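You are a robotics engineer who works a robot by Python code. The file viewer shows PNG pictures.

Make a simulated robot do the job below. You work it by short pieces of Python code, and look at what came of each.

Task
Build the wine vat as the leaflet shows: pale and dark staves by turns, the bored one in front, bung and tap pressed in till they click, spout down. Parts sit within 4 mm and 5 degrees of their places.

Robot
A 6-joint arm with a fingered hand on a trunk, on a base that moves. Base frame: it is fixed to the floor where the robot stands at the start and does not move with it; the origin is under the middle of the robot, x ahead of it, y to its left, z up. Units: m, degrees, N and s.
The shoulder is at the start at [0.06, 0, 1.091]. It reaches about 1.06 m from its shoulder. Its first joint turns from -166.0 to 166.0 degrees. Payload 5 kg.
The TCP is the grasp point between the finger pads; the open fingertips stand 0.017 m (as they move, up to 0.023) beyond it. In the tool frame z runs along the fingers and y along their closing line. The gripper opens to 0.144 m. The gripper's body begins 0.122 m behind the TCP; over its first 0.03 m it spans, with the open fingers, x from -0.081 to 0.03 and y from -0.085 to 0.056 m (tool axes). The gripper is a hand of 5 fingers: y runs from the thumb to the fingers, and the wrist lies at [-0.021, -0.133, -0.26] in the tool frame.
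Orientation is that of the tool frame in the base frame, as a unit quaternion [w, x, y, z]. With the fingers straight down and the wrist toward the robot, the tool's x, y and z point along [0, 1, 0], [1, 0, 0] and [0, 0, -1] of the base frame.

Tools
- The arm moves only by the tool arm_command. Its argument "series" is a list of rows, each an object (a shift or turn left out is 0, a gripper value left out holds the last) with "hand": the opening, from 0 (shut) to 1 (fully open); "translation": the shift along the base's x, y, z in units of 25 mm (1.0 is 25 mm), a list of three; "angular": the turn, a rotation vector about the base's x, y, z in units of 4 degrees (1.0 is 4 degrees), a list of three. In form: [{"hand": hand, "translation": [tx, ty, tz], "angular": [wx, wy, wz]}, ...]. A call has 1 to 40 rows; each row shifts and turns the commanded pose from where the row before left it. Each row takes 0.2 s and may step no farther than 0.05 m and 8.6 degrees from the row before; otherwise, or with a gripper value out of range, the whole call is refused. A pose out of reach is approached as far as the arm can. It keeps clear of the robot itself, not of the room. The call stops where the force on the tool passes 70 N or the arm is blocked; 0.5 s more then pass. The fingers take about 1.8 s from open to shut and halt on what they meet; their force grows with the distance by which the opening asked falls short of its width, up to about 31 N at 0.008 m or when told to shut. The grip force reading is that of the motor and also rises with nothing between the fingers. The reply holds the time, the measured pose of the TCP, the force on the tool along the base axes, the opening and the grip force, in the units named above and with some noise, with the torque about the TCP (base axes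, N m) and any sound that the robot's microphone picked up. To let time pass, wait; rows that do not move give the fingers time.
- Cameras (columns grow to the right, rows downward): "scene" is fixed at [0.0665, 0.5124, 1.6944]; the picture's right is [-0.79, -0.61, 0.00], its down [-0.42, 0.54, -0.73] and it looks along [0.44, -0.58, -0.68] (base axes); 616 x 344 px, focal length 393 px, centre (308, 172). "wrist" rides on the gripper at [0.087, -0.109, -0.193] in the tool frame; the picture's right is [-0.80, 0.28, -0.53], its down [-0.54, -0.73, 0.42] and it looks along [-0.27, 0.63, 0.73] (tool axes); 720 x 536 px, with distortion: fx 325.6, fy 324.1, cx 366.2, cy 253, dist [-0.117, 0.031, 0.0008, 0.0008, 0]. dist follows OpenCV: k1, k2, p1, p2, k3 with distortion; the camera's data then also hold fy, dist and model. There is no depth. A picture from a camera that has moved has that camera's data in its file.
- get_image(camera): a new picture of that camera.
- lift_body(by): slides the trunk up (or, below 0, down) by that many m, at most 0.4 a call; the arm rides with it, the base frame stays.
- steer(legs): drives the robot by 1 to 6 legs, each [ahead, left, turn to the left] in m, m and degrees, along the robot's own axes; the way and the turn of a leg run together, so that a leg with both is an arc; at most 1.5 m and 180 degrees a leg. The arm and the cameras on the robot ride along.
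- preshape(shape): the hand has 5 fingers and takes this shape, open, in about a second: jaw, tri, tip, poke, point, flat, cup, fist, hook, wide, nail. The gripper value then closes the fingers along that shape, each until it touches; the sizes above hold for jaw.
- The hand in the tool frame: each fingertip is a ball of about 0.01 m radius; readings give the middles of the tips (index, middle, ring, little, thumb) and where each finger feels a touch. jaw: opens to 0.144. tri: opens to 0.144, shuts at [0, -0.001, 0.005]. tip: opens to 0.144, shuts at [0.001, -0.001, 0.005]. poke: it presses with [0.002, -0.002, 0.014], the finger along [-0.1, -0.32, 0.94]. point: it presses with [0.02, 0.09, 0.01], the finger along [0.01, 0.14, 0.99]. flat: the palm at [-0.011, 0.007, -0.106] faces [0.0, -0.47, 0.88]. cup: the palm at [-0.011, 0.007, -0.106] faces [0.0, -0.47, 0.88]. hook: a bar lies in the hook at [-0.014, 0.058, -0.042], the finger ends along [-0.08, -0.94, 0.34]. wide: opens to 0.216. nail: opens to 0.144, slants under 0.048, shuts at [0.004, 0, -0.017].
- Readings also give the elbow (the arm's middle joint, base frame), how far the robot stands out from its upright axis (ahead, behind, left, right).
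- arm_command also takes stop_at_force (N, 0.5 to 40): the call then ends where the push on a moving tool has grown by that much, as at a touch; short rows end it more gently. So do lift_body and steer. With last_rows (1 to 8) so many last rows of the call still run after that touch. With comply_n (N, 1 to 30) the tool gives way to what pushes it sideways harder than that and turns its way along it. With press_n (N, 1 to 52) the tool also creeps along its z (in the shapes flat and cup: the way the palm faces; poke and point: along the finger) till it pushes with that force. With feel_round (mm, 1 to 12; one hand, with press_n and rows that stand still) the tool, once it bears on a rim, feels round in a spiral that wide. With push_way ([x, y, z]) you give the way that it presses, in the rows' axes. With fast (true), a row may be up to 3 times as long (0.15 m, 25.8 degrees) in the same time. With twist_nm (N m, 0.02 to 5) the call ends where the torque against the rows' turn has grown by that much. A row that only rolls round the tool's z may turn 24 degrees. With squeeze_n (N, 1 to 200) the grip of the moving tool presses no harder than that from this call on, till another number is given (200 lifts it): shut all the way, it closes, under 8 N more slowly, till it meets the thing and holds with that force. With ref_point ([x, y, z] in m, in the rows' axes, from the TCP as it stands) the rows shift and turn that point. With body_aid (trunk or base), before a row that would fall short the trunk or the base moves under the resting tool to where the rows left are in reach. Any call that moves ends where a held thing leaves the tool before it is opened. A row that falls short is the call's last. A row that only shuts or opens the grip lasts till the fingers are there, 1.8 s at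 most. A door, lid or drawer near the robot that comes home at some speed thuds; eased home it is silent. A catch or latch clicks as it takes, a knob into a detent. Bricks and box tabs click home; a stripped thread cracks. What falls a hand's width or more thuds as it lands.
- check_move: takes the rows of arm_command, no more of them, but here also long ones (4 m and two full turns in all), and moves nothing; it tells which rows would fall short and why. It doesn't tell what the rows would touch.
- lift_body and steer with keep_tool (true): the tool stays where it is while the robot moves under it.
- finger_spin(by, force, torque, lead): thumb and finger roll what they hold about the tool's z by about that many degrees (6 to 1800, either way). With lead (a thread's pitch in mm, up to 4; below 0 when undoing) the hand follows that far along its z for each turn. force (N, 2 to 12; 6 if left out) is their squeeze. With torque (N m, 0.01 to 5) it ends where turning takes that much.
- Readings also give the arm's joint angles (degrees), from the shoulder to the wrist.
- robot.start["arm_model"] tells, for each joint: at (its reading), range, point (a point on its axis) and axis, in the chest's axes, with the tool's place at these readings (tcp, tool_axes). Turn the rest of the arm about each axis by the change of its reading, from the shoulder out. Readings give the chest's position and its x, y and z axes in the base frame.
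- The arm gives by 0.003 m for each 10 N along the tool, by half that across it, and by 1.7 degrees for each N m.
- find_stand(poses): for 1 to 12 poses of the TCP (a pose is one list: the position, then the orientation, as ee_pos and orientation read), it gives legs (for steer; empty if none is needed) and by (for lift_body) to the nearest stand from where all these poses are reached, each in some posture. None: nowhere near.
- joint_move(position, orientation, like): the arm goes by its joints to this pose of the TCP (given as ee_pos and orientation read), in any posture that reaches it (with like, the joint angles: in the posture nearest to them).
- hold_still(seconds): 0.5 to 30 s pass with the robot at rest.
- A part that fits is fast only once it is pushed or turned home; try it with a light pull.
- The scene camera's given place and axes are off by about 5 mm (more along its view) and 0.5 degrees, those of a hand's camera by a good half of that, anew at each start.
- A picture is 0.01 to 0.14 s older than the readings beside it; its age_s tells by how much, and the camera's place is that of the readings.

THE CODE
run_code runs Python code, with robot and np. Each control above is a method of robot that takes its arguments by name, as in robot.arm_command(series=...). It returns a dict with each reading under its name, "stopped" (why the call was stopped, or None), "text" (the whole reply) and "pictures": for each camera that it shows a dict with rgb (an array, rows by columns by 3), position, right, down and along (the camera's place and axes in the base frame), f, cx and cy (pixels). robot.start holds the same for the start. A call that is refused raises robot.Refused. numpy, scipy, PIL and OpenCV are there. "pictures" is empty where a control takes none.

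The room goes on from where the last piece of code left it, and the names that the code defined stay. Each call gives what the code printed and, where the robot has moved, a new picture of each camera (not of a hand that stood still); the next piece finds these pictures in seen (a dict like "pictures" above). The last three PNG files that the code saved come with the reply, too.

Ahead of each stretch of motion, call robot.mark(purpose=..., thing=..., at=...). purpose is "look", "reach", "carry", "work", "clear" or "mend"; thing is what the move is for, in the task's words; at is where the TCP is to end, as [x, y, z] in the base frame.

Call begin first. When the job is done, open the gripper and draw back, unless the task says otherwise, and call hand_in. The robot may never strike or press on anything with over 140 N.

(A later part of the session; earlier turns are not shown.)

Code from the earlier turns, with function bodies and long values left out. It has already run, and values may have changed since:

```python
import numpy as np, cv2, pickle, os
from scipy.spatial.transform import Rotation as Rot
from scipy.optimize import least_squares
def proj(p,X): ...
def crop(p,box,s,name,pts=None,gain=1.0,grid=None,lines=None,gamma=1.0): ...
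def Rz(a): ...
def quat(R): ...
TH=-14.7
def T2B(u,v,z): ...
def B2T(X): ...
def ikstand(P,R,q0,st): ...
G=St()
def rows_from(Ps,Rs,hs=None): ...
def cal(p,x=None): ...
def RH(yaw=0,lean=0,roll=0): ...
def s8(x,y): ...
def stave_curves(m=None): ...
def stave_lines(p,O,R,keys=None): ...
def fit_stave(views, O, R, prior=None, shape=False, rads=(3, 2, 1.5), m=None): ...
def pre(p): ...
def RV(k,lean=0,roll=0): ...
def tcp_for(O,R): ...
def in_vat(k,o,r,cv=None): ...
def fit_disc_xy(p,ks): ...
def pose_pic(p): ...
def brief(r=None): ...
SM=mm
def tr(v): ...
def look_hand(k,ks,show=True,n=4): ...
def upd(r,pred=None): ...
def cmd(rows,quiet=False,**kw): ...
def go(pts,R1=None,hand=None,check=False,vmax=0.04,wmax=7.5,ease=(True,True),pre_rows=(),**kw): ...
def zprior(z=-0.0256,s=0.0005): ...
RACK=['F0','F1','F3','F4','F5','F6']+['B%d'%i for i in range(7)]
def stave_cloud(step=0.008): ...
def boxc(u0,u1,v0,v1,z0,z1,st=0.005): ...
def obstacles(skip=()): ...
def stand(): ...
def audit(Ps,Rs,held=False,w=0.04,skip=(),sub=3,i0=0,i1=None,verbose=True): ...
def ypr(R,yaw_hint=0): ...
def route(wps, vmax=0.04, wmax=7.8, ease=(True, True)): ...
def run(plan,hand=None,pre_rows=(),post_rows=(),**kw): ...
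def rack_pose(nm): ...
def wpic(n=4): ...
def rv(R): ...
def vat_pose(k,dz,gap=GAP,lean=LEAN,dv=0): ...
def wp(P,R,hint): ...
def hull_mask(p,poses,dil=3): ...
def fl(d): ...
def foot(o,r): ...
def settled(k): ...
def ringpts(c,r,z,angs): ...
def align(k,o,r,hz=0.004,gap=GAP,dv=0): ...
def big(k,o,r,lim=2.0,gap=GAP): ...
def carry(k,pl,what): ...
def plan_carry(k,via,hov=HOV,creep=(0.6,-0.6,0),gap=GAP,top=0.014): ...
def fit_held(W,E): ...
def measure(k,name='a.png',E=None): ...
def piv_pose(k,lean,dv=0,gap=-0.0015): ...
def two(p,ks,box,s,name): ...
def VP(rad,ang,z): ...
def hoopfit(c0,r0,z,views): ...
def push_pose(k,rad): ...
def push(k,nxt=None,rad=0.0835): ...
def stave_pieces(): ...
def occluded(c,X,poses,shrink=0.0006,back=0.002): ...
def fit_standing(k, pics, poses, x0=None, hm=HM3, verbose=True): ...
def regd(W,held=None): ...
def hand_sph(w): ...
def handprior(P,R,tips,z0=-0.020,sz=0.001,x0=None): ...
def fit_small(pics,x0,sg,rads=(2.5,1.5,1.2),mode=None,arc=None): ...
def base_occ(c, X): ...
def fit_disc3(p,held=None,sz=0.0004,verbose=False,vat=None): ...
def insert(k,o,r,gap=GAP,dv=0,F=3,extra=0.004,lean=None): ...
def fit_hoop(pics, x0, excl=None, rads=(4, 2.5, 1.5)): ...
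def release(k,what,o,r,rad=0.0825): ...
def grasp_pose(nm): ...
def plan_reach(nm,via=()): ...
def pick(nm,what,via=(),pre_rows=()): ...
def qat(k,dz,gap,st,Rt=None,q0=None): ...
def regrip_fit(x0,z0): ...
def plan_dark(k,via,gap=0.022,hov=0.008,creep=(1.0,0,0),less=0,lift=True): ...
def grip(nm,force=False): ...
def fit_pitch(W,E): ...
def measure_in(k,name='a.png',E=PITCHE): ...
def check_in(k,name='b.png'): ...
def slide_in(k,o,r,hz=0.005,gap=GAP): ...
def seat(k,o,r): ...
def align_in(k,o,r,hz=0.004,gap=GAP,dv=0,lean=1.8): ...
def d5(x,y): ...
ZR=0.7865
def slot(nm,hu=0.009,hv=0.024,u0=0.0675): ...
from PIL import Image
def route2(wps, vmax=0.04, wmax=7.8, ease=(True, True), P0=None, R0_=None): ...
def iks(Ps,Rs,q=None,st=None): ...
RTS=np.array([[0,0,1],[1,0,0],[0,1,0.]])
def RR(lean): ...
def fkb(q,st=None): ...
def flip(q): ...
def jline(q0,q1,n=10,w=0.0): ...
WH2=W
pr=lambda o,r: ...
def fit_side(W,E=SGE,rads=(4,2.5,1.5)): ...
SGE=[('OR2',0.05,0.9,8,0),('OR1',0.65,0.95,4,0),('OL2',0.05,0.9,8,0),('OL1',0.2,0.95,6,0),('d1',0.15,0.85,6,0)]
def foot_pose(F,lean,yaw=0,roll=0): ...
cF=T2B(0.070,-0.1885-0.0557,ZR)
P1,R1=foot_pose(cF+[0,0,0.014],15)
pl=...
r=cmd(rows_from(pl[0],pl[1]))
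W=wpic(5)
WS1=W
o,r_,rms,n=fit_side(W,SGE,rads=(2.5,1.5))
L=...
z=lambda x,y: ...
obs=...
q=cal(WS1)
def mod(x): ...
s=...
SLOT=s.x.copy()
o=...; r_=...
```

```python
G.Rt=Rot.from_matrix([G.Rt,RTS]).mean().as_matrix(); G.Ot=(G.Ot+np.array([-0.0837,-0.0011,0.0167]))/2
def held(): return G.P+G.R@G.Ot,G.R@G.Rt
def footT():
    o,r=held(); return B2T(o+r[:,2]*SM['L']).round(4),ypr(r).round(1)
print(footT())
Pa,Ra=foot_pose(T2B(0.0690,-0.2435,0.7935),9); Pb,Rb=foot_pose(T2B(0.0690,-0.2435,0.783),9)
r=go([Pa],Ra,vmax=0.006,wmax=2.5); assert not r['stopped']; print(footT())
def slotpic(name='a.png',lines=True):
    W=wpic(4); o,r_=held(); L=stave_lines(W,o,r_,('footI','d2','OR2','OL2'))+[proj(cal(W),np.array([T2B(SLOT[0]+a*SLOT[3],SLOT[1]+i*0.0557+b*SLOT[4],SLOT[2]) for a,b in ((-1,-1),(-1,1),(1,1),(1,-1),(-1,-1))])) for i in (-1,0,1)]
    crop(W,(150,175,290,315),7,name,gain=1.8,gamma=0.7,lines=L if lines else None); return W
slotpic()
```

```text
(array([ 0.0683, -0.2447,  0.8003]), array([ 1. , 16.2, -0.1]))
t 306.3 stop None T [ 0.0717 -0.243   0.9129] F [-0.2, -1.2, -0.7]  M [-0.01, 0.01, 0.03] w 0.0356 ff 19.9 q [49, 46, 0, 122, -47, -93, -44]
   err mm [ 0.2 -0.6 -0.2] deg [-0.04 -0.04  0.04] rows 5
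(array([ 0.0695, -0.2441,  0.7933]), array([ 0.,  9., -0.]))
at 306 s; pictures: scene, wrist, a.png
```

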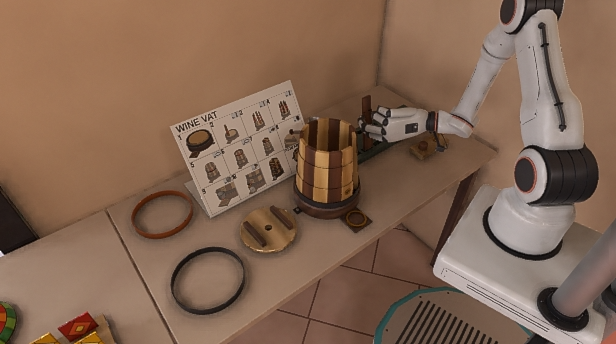

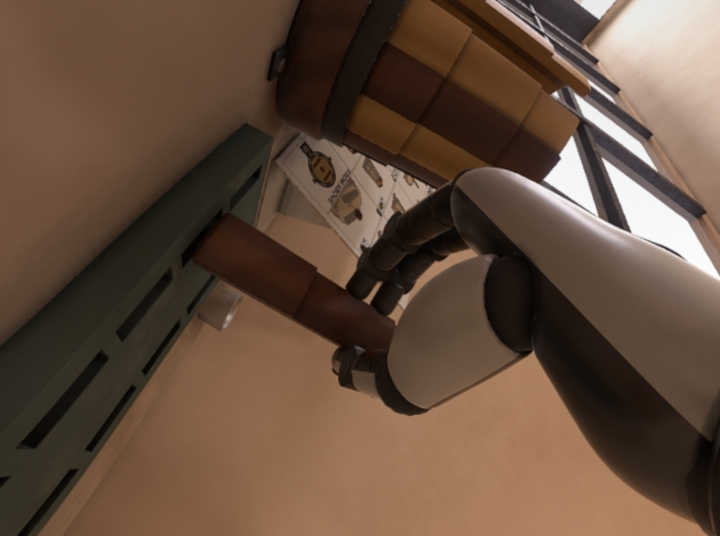

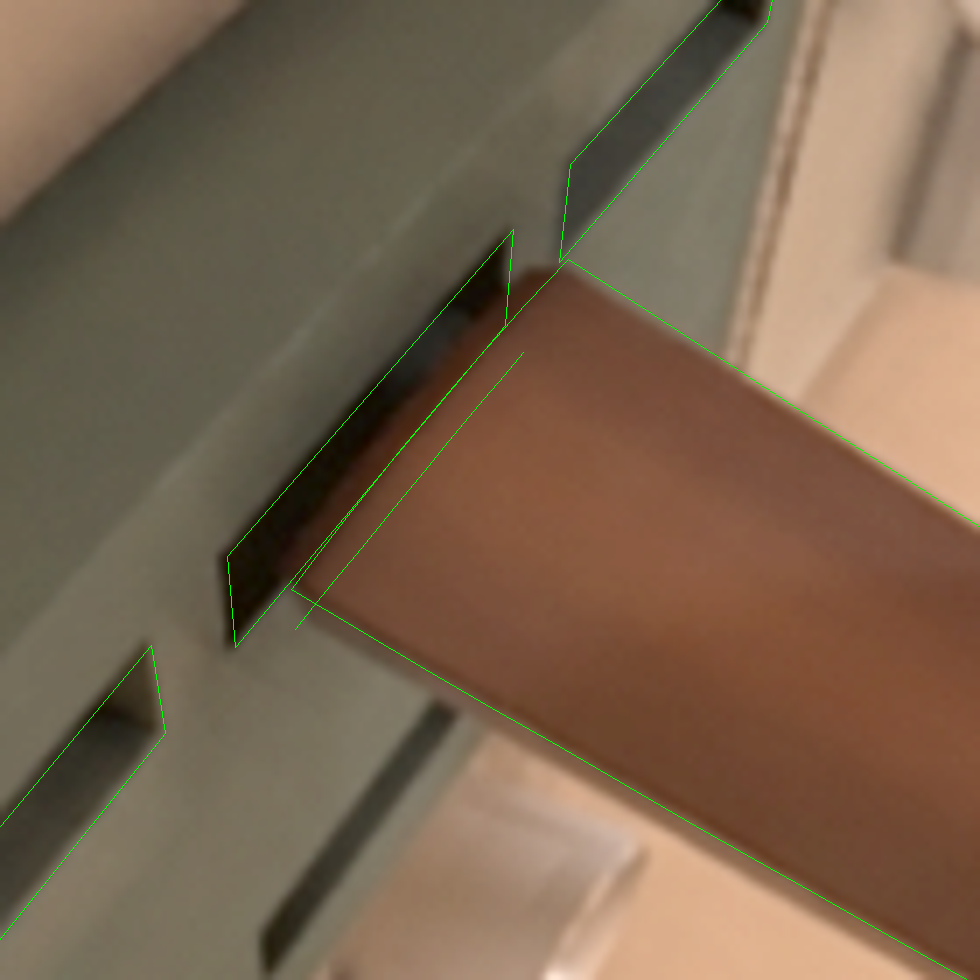

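```python
U=Rz(TH)[:,0]; V=Rz(TH)[:,1]; Z=np.array([0,0,1.])
rows=[{'translation':tr(-Z*0.002+U*0.0002+V*0.0001)} for _ in range(6)]
r=cmd(rows,stop_at_force=2); print(footT()); W=slotpic()
```

```text
t 307.7 stop stopped in row 5: the force on the tool changed by as much as was asked; the commanded pose now lies on the row's line, as far along as the tool got T [ 0.0724 -0.2429  0.9074] F [0.2, 0.1, 0.5]  M [0.04, -0.03, -0.01] w 0.0357 ff 20.5 q [49, 46, 0, 121, -47, -94, -44]
    {'stopped in row 5': "the force on the tool changed by as much as was asked; the commanded pose now lies on the row's line, as far along as the tool got"}
   err mm [-0.6 -0.4  6.6] deg [-0.04 -0.    0.02] rows 6
(array([ 0.0702, -0.244 ,  0.7879]), array([ 0.1,  8.9, -0.1]))
at 308 s; pictures: scene, wrist, a.png
```

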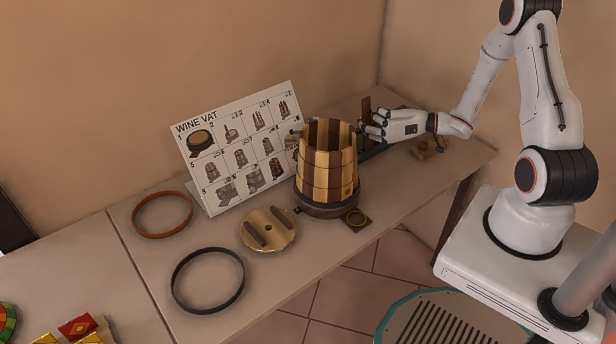

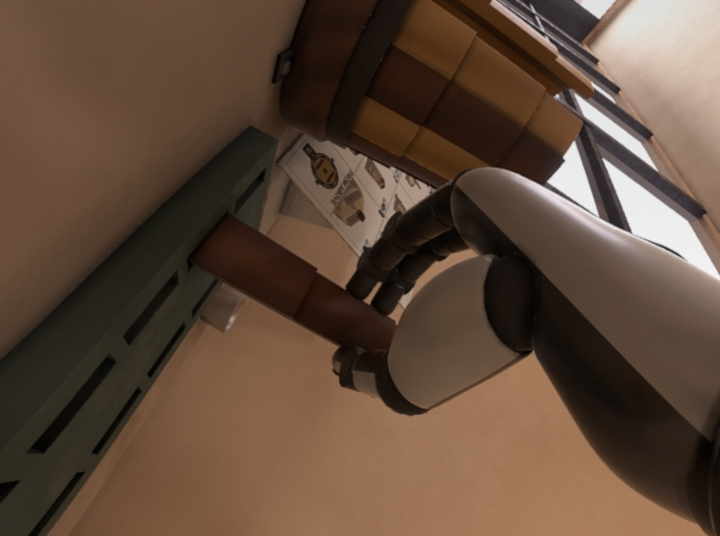

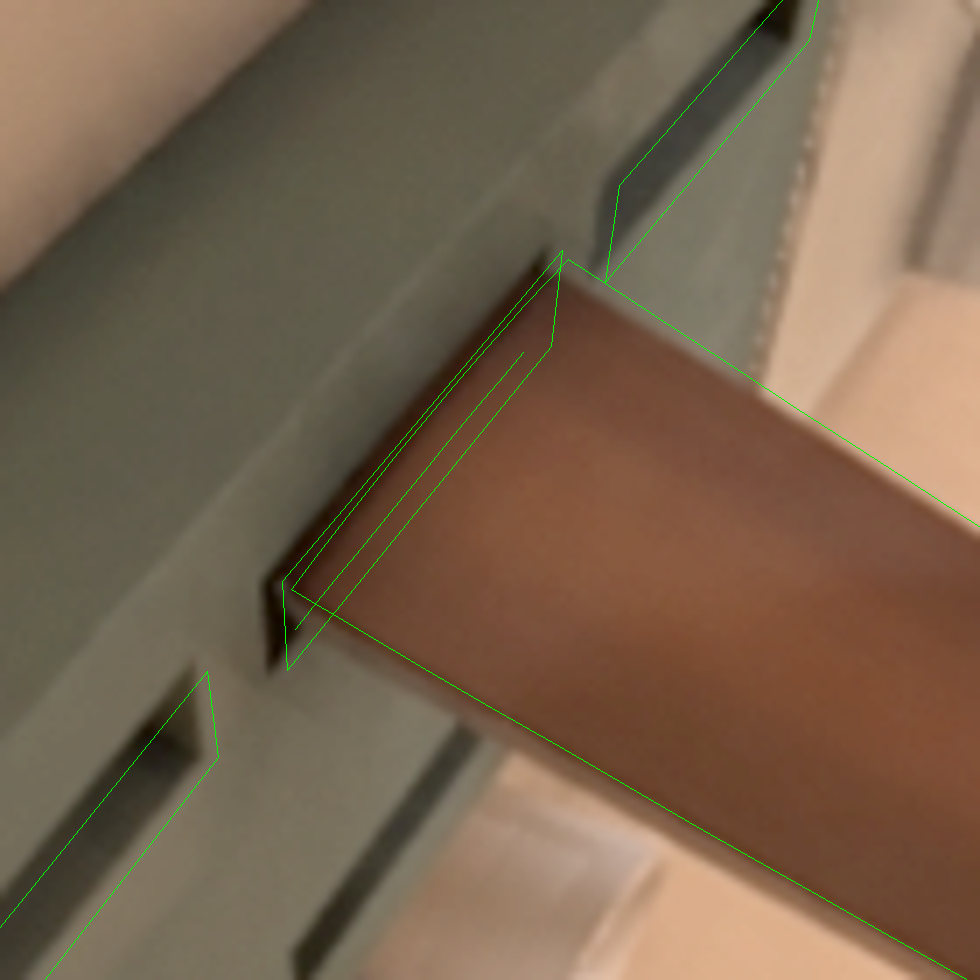

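```python
W=wpic(8); WS3=W
crop(W,(178,200,238,280),14,'a.png',gain=2.6,gamma=0.7,grid=10)
crop(W,(0,160,290,480),4,'b.png',gain=2.0,gamma=0.7,grid=20)
```

```text
at 308 s; pictures: a.png, b.png
```

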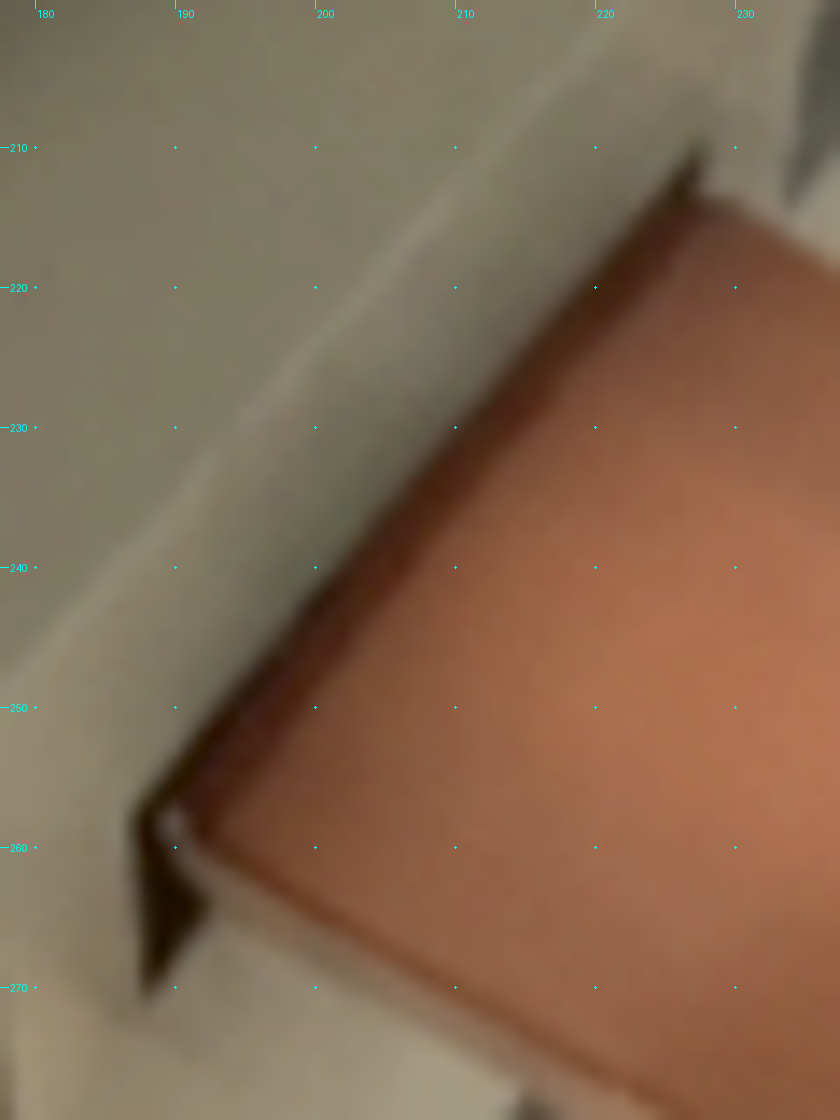

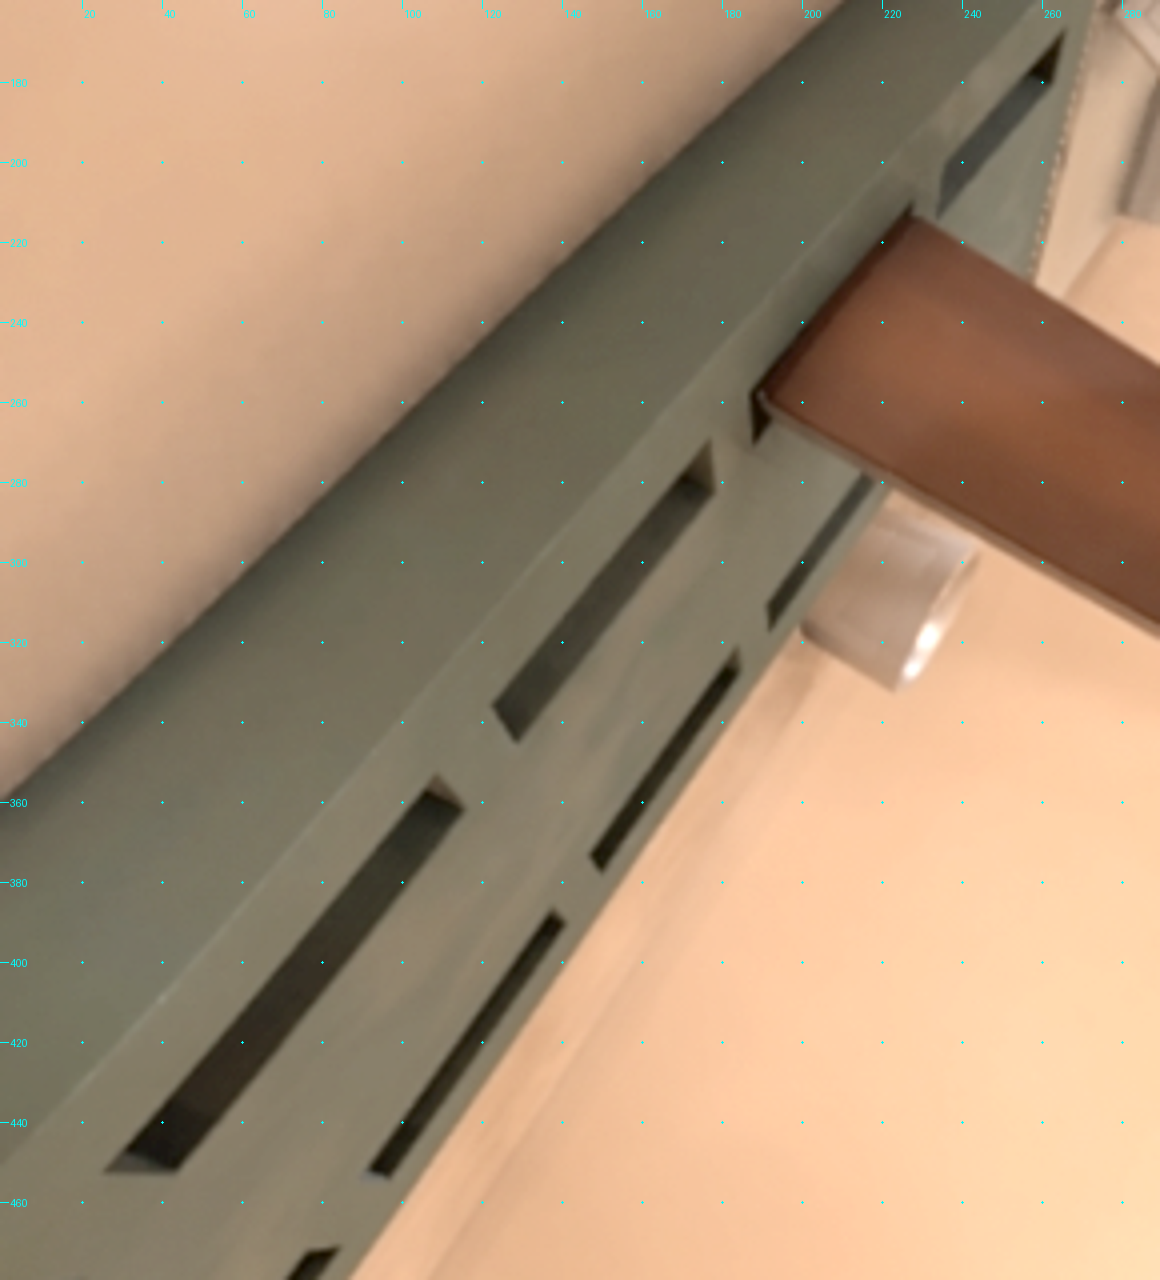

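```python
def foot_rows(steps):
    # steps: (du,dv,dz,dlean) about the foot's inner edge
    P,R=G.P.copy(),G.R.copy(); Ps=[P];Rs=[R]; ft=G.Ot+G.Rt[:,2]*SM['L']
    for du,dv,dz,dl in steps:
        F=P+R@ft+U*du+V*dv+Z*dz; R=Rot.from_rotvec(V*np.radians(dl)).as_matrix()@R; P=F-R@ft; Ps.append(P);Rs.append(R)
    return rows_from(Ps,Rs)
rows=foot_rows([(0.001,0,0,-1),(0.0008,0,-0.0007,-1),(0.0003,0,-0.0015,-1),(0,0,-0.002,-1)]+[(-0.0001,0,-0.002,-0.3)]*4)
r=cmd(rows,stop_at_force=3); print(footT()); W=slotpic()
```

```text
t 309.1 stop stopped in row 4: the force on the tool changed by as much as was asked; the commanded pose now lies on the row's line, as far along as the tool got T [ 0.069  -0.2448  0.908 ] F [0.8, -0.4, -0.6]  M [0.03, 0.02, 0.0] w 0.0357 ff 19.8 q [50, 48, 0, 121, -45, -97, -46]
    {'stopped in row 4': "the force on the tool changed by as much as was asked; the commanded pose now lies on the row's line, as far along as the tool got"}
   err mm [ 5.1 -3.3 13.1] deg [0.74 2.43 0.08] rows 8
(array([ 0.0724, -0.2457,  0.7885]), array([0.1, 6.3, 0. ]))
at 309 s; pictures: scene, wrist, a.png
```

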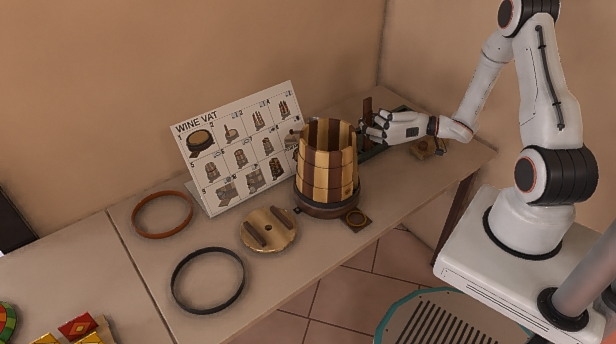

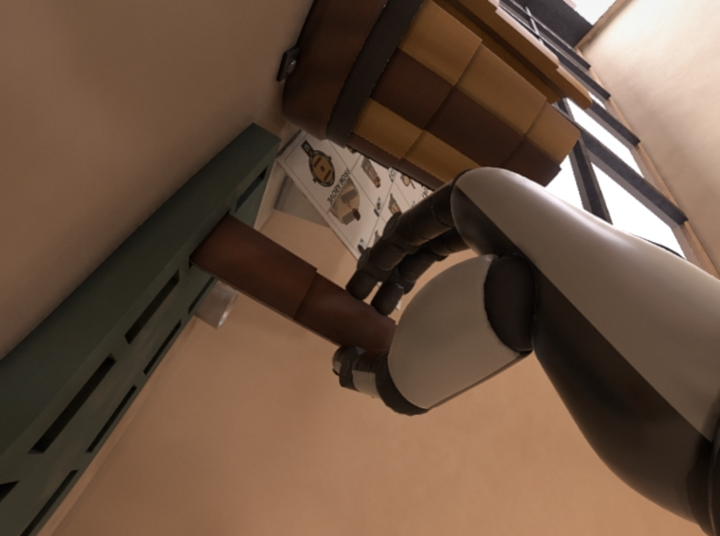

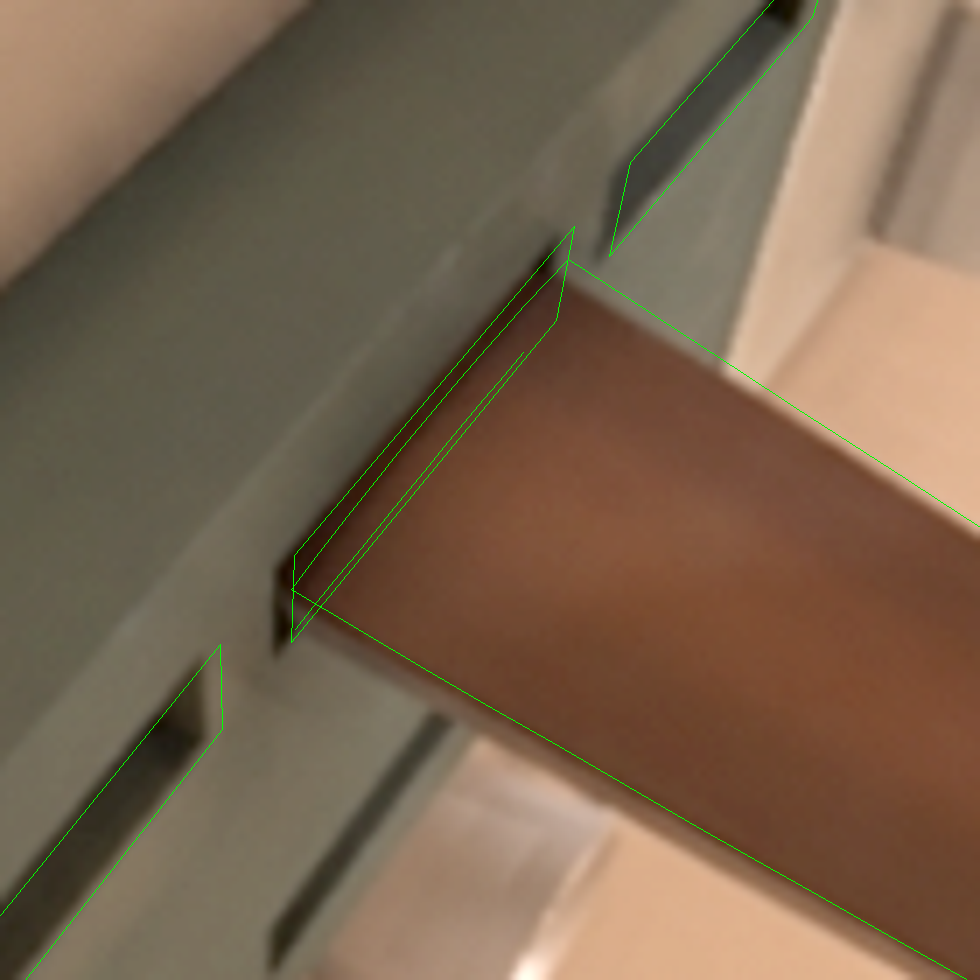

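```python
W=wpic(8); WS4=W
crop(W,(178,200,238,280),14,'a.png',gain=2.6,gamma=0.7,grid=10)
r=robot.hold_still(seconds=0.5) if False else None
print(G.r['touch'],G.r['fingertips'])
```

```text
[[0.0124, 0.0187, 0.0047], [-0.0129, 0.0193, 0.0042], None, None, [0.0004, -0.0208, 0.0059]] [[0.0104, 0.0262, 0.0056], [-0.0131, 0.0265, 0.005], [-0.0364, -0.0062, -0.0925], [-0.0515, -0.008, -0.0996], [-0.0003, -0.0291, 0.0038]]
at 309 s; pictures: a.png
```

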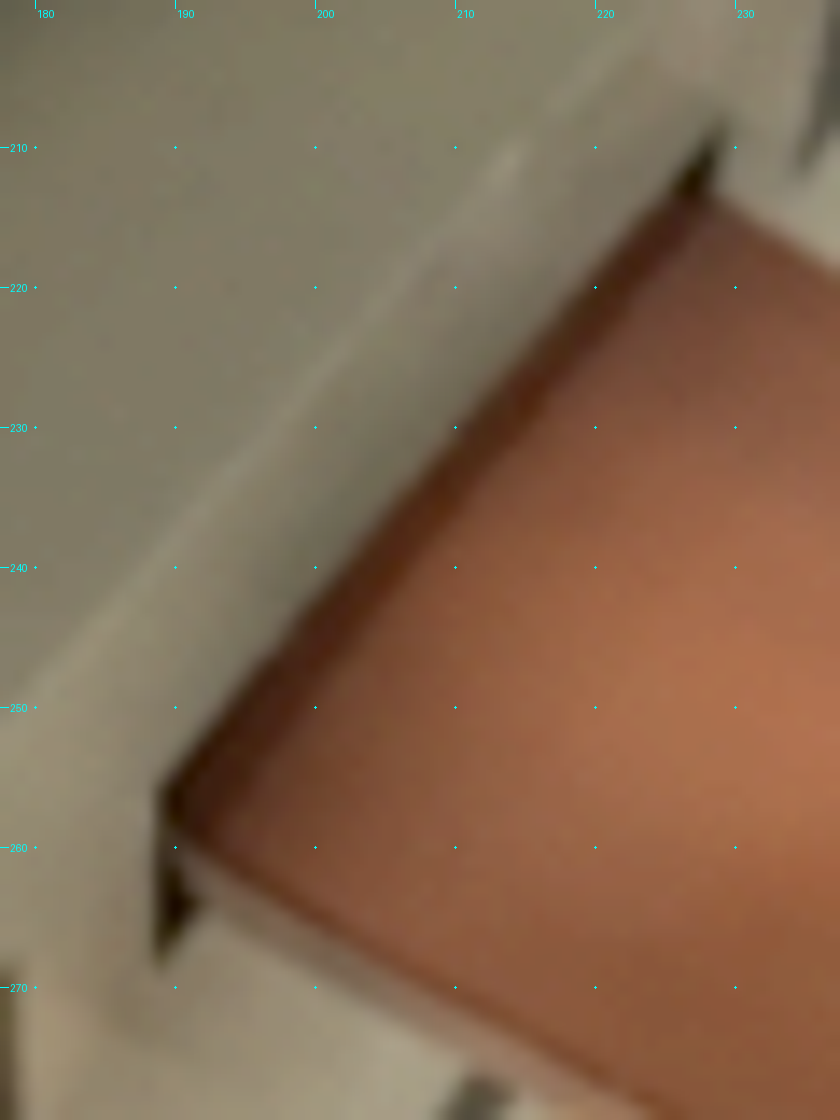

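```python
ims=[]
for p,g in ((WS1,2.2),(WS3,2.8),(WS4,2.8),(WH2,1.6)):
    crop(p,(182,246,208,274),16,'t.png',gain=g,gamma=0.6,grid=5); a=Image.open('t.png').copy()
    crop(p,(214,203,240,231),16,'t.png',gain=g,gamma=0.6,grid=5); b=Image.open('t.png').copy(); ims.append((a,b))
M=Image.new('RGB',(416*4,448*2))
for i,(a,b) in enumerate(ims): M.paste(a,(416*i,0)); M.paste(b,(416*i,448))
M.save('a.png')
o,r_=held()
for k in ('footI','d2'): print(k,proj(cal(WS4),o+stave_curves()[k]@r_.T).round(1)[[0,-1]])
```

```text
footI [[224.2 224.8]
 [191.7 264.5]]
d2 [[230.7 211.6]
 [191.1 258.8]]
at 309 s; pictures: t.png, a.png
```

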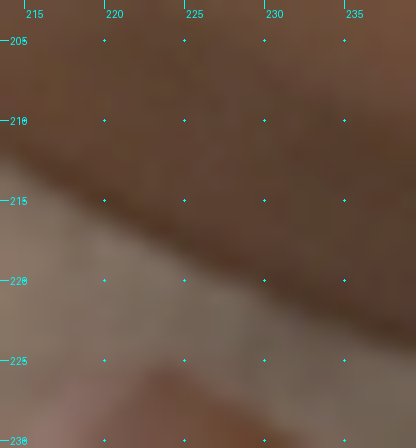

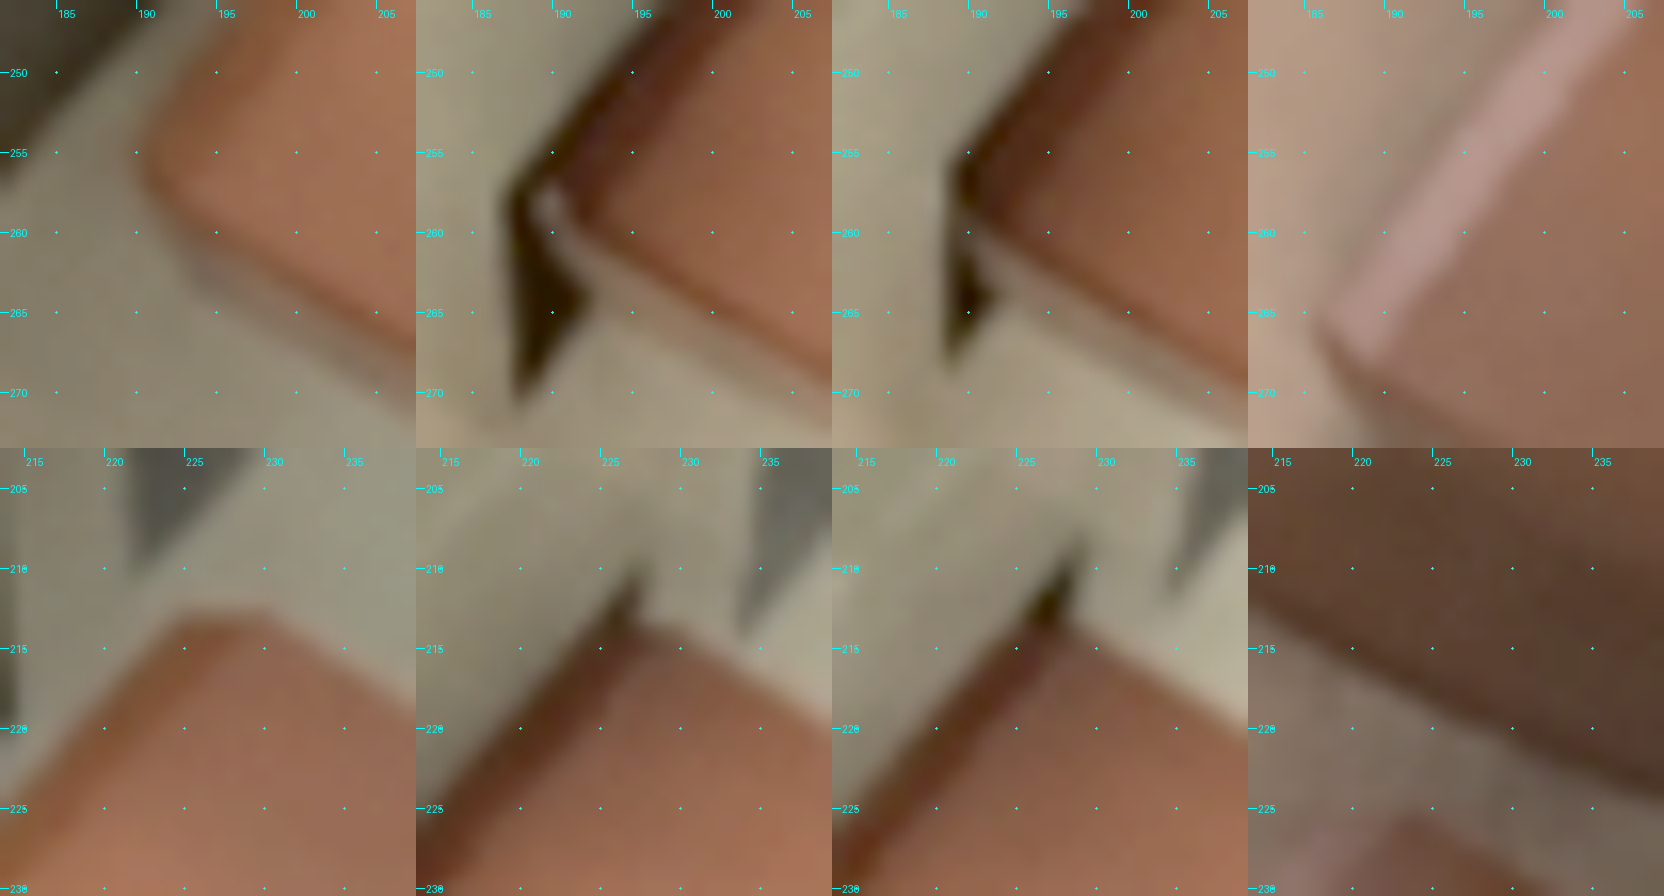

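```python
rows=foot_rows([(-0.0007,0,-0.0005,-1.0),(-0.0003,0,-0.0015,-0.8)]+[(-0.0001,0,-0.002,-0.2)]*5)
r=cmd(rows,stop_at_force=6); print(footT(),r['fingertips']); W=slotpic()
```

```text
t 310.9 stop None T [ 0.062  -0.2447  0.896 ] F [0.0, -0.1, -0.2]  M [0.01, -0.03, -0.03] w 0.0357 ff 20.6 q [51, 52, 0, 120, -43, -102, -48]
   err mm [0.3 0.  0.2] deg [ 0.04 -0.15  0.02] rows 7
(array([ 0.0715, -0.2455,  0.7768]), array([0.2, 3.3, 0.1])) [[0.0104, 0.0262, 0.0056], [-0.0131, 0.0265, 0.005], [-0.0364, -0.0062, -0.0925], [-0.0515, -0.008, -0.0996], [-0.0003, -0.0291, 0.0038]]
at 311 s; pictures: scene, wrist, a.png
```

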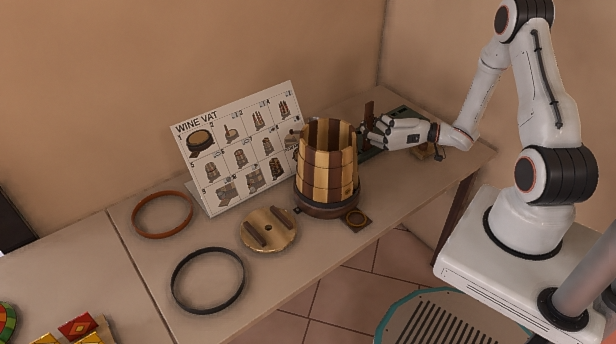

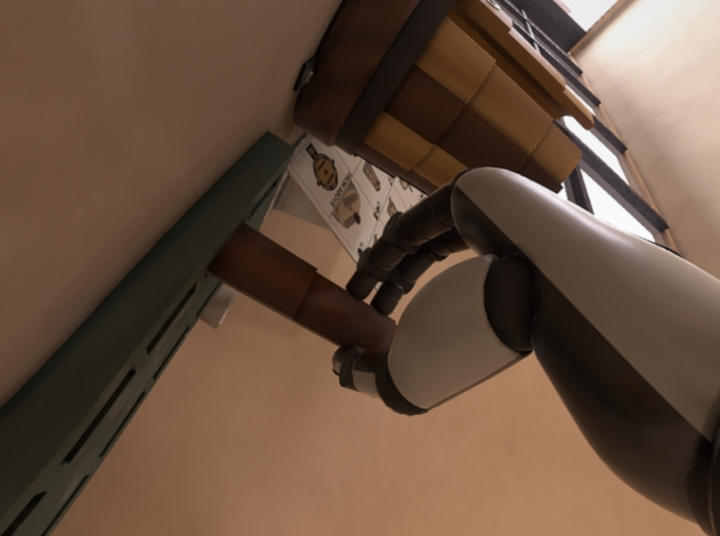

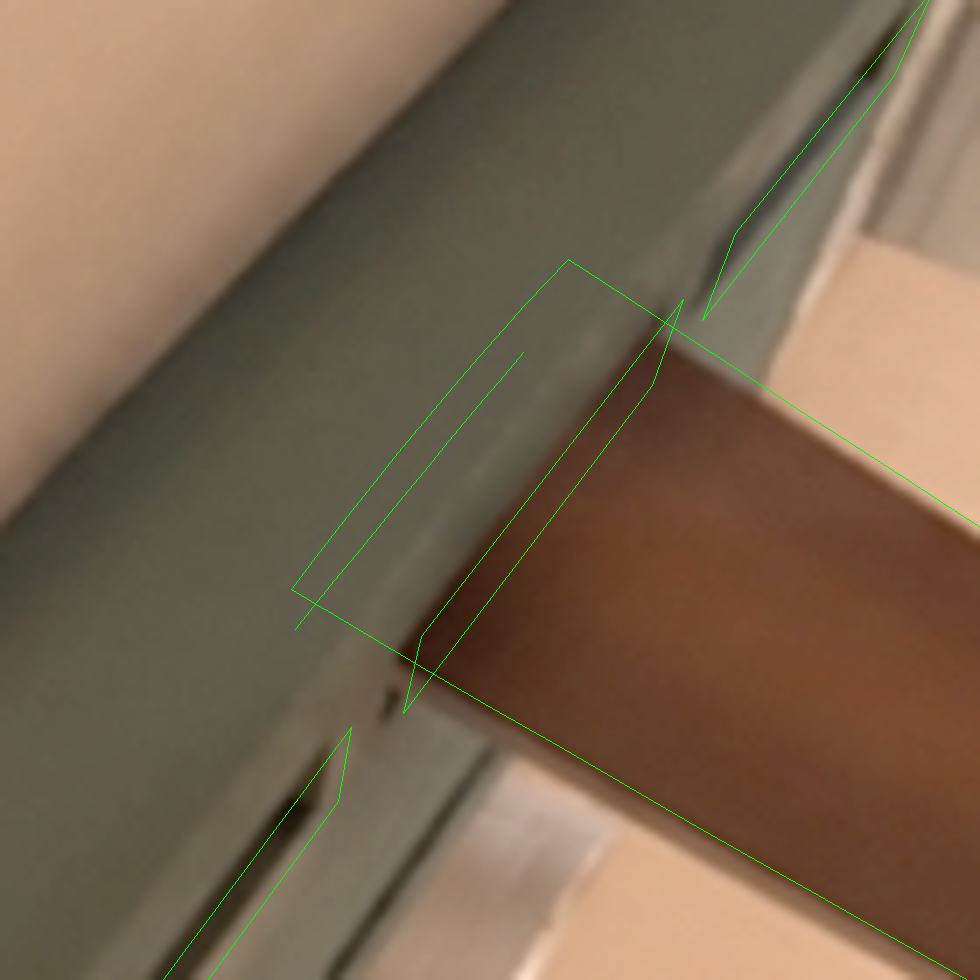

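```python
rows=foot_rows([(-0.0001,0,-0.003,0.1)]*2+[(-0.0001,0,-0.002,0.1)]*4)
r=cmd(rows,stop_at_force=3); print(footT())
o,r_=held(); print('top',B2T(o), B2T(rack_pose('F1')[0]))
RACK.append('F1')
Pq,Rq=grasp_pose('F1'); Pov=Pq-Rq[:,2]*0.06
q0=np.array(G.r['joint angles'])
qov,e=ikstand(Pov,Rq,np.array([28,23,0,109,18,21,-39.]),stand()); print(qov.round())
for d in ((-0.06,0,0.03),(-0.07,-0.01,0.10)):
    P1=G.P+U*d[0]+V*d[1]+Z*d[2]; q1,e=ikstand(P1,G.R,q0,stand()); print('from',q1.round()); jline(q1,qov,w=0.06)
```

```text
t 312.4 stop stopped in row 5: the force on the tool changed by as much as was asked; the commanded pose now lies on the row's line, as far along as the tool got T [ 0.0631 -0.2435  0.8888] F [-0.1, -1.0, 0.7]  M [0.06, 0.04, -0.02] w 0.0357 ff 20.2 q [50, 53, 0, 119, -43, -101, -49]
    {'stopped in row 5': "the force on the tool changed by as much as was asked; the commanded pose now lies on the row's line, as far along as the tool got"}
   err mm [0.7 1.  6.8] deg [-0.21 -0.51  0.01] rows 6
(array([ 0.0725, -0.2444,  0.7696]), array([0.2, 3.4, 0. ]))
top [ 0.0844 -0.2445  0.9709] [ 0.0895 -0.245   0.9665]
[ 28.  18.   0. 106.   9.  30. -34.]
from [  56.   46.    0.  130.  -48. -103.  -51.]
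0.0 [ 0.003 -0.243  0.919] [ 91.   0. -85.] clear 59 F1 cam [-0.19 -0.36  0.85] 131
0.1 [ 0.047 -0.296  0.903] [ 81.   3. -78.] clear 4 F1 cam [-0.18 -0.37  0.86] 110
0.2 [ 0.079 -0.348  0.897] [ 70.   4. -72.] clear 14 F1 cam [-0.16 -0.38  0.88] 99
0.3 [ 0.1   -0.392  0.899] [ 59.   4. -66.] clear 45 F1 cam [-0.14 -0.38  0.91] 102
0.4 [ 0.11  -0.424  0.906] [ 48.   4. -60.] clear 82 F1 cam [-0.12 -0.36  0.93] 121
0.5 [ 0.113 -0.44   0.916] [ 38.   3. -53.] clear 106 tap cam [-0.1  -0.34  0.97] 154
0.6 [ 0.111 -0.438  0.926] [ 28.   1. -45.] clear 113 tap cam [-0.08 -0.31  1.  ] 169
0.7 [ 0.107 -0.416  0.938] [ 19.   1. -36.] clear 109 F1 cam [-0.05 -0.28  1.05] 157
0.8 [ 0.102 -0.376  0.954] [ 11.   1. -25.] clear 84 F1 cam [-0.03 -0.24  1.09] 169
0.9 [ 0.097 -0.317  0.975] [  4.   2. -13.] clear 54 F1 cam [-0.01 -0.2   1.15] 183
1.0 [ 0.091 -0.245  1.007] [-0.  5. -0.] clear 40 F1 cam [-0.   -0.16  1.21] 217
from [  59.   33.    0.  135.  -51. -102.  -44.]
0.0 [-0.007 -0.253  0.989] [ 91.   0. -85.] clear 78 F1 cam [-0.2  -0.37  0.92] 159
0.1 [ 0.038 -0.307  0.974] [ 80.   2. -79.] clear 23 F1 cam [-0.18 -0.38  0.93] 146
0.2 [ 0.071 -0.359  0.967] [ 69.   2. -74.] clear 28 F1 cam [-0.16 -0.38  0.94] 142
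0.3 [ 0.092 -0.402  0.966] [ 57.   2. -68.] clear 56 F1 cam [-0.14 -0.38  0.96] 148
0.4 [ 0.103 -0.433  0.966] [ 46.   1. -62.] clear 91 F1 cam [-0.12 -0.37  0.98] 164
0.5 [ 0.107 -0.448  0.967] [ 36.  -0. -55.] clear 115 F1 cam [-0.1  -0.34  1.01] 190
0.6 [ 0.106 -0.445  0.968] [ 26.  -1. -46.] clear 124 F1 cam [-0.08 -0.31  1.04] 184
0.7 [ 0.102 -0.422  0.969] [ 17.  -2. -36.] clear 119 F1 cam [-0.06 -0.28  1.07] 175
0.8 [ 0.099 -0.38   0.974] [  9.  -1. -25.] clear 97 F1 cam [-0.04 -0.24  1.11] 185
0.9 [ 0.095 -0.319  0.985] [  4.   1. -13.] clear 57 F1 cam [-0.02 -0.2   1.16] 190
1.0 [ 0.091 -0.245  1.007] [-0.  5. -0.] clear 40 F1 cam [-0.   -0.16  1.21] 217
at 312 s; pictures: scene, wrist
```

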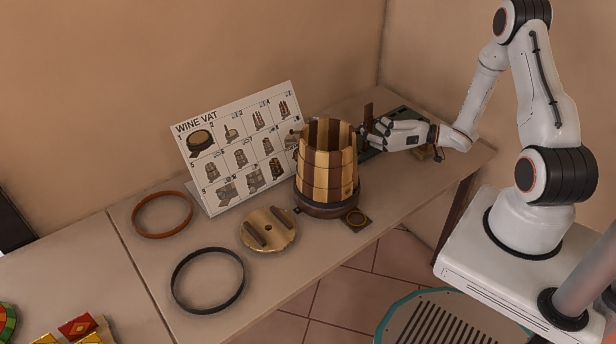

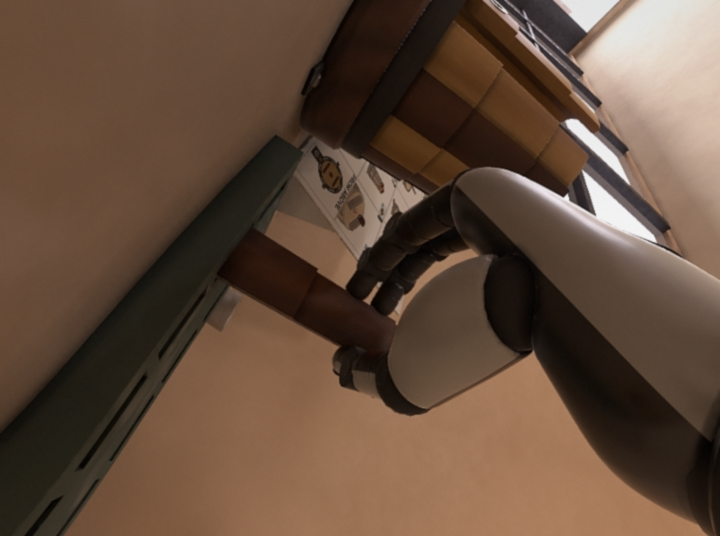

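```python
P1=G.P-U*0.085-V*0.01+Z*0.115
q1,e=ikstand(P1,G.R,q0,stand()); print(q1.round())
robot.mark(purpose='clear',thing='dark stave',at=P1.tolist())
r=go([G.P-U*0.025+Z*0.003,G.P-U*0.055+Z*0.04,P1],pre_rows=[{'hand':0.33},{'hand':0.40}]); assert not r['stopped']
Pov=Pq-Rq[:,2]*0.07
qov,e=ikstand(Pov,Rq,qov,stand())
jline(np.array(G.r['joint angles']),qov,w=0.06)
```

```text
[  60.   30.    0.  137.  -53. -102.  -43.]
t 315.4 stop None T [-0.022  -0.2534  1.0048] F [0.0, -0.7, 0.5]  M [-0.01, 0.03, 0.0] w 0.0583 ff 0.0 q [60, 29, 0, 137, -53, -102, -42]
   err mm [-0.1  0.1  1. ] deg [ 0.03  0.15 -0.02] rows 8
0.0 [-0.021 -0.253  1.005] [ 91.   0. -85.] clear 96 F1 cam [-0.22 -0.37  0.94] 180
0.1 [ 0.026 -0.309  0.991] [ 80.   2. -79.] clear 40 F1 cam [-0.2  -0.38  0.95] 166
0.2 [ 0.06  -0.362  0.984] [ 68.   2. -74.] clear 39 F1 cam [-0.18 -0.39  0.96] 161
0.3 [ 0.082 -0.406  0.982] [ 57.   2. -68.] clear 65 F1 cam [-0.15 -0.38  0.98] 165
0.4 [ 0.095 -0.438  0.982] [ 46.   1. -62.] clear 98 F1 cam [-0.13 -0.37  1.  ] 178
0.5 [ 0.1   -0.453  0.982] [ 35.  -1. -55.] clear 122 F1 cam [-0.11 -0.35  1.02] 202
0.6 [ 0.101 -0.45   0.982] [ 25.  -2. -47.] clear 132 F1 cam [-0.09 -0.32  1.05] 194
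0.7 [ 0.099 -0.426  0.983] [ 17.  -2. -37.] clear 127 F1 cam [-0.06 -0.28  1.08] 185
0.8 [ 0.097 -0.383  0.986] [  9.  -1. -25.] clear 107 F1 cam [-0.04 -0.24  1.12] 194
0.9 [ 0.095 -0.321  0.996] [  3.   1. -13.] clear 62 F1 cam [-0.02 -0.2   1.17] 200
1.0 [ 0.092 -0.244  1.017] [-0.  5. -0.] clear 48 F1 cam [-0.   -0.16  1.22] 227
at 315 s; pictures: scene, wrist
```

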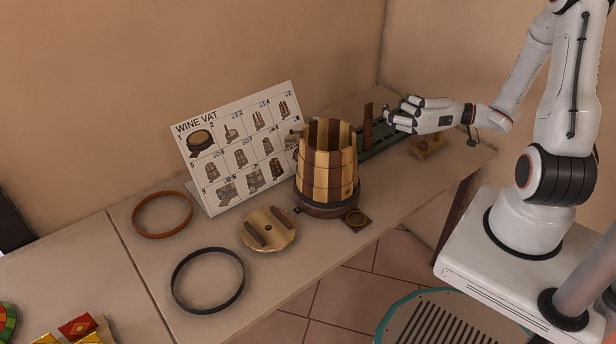

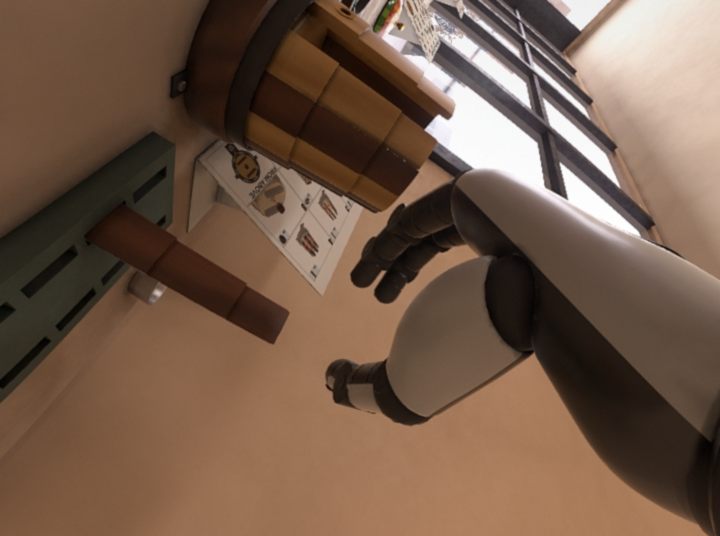

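```python
WS5=wpic(4)
robot.mark(purpose='reach',thing='dark stave',at=Pq.tolist())
r=upd(robot.joint_move(position=Pov.tolist(),orientation=list(quat(Rq)),like=[float(x) for x in qov])); brief(); G.yaw=0; assert not r['stopped']
r=upd(robot.preshape(shape='tip')); brief()
W=wpic(4); WS6=W; o0,r0=rack_pose('F1')
crop(W,(220,250,440,450),5,'a.png',gain=1.4,gamma=0.7,lines=stave_lines(W,o0,r0))
```

```text
t 320.0 stop None T [ 0.0921 -0.2448  1.0173] F [0.5, 1.0, 0.2]  M [0.05, 0.0, 0.0] w 0.0584 ff 0.1 q [28, 18, 0, 105, 8, 31, -33]
t 320.9 stop None T [ 0.092  -0.2451  1.0173] F [0.2, 0.1, -0.7]  M [0.0, 0.0, 0.01] w 0.1327 ff 0.0 q [28, 18, 0, 105, 8, 31, -33]
at 321 s; pictures: scene, wrist, a.png
```

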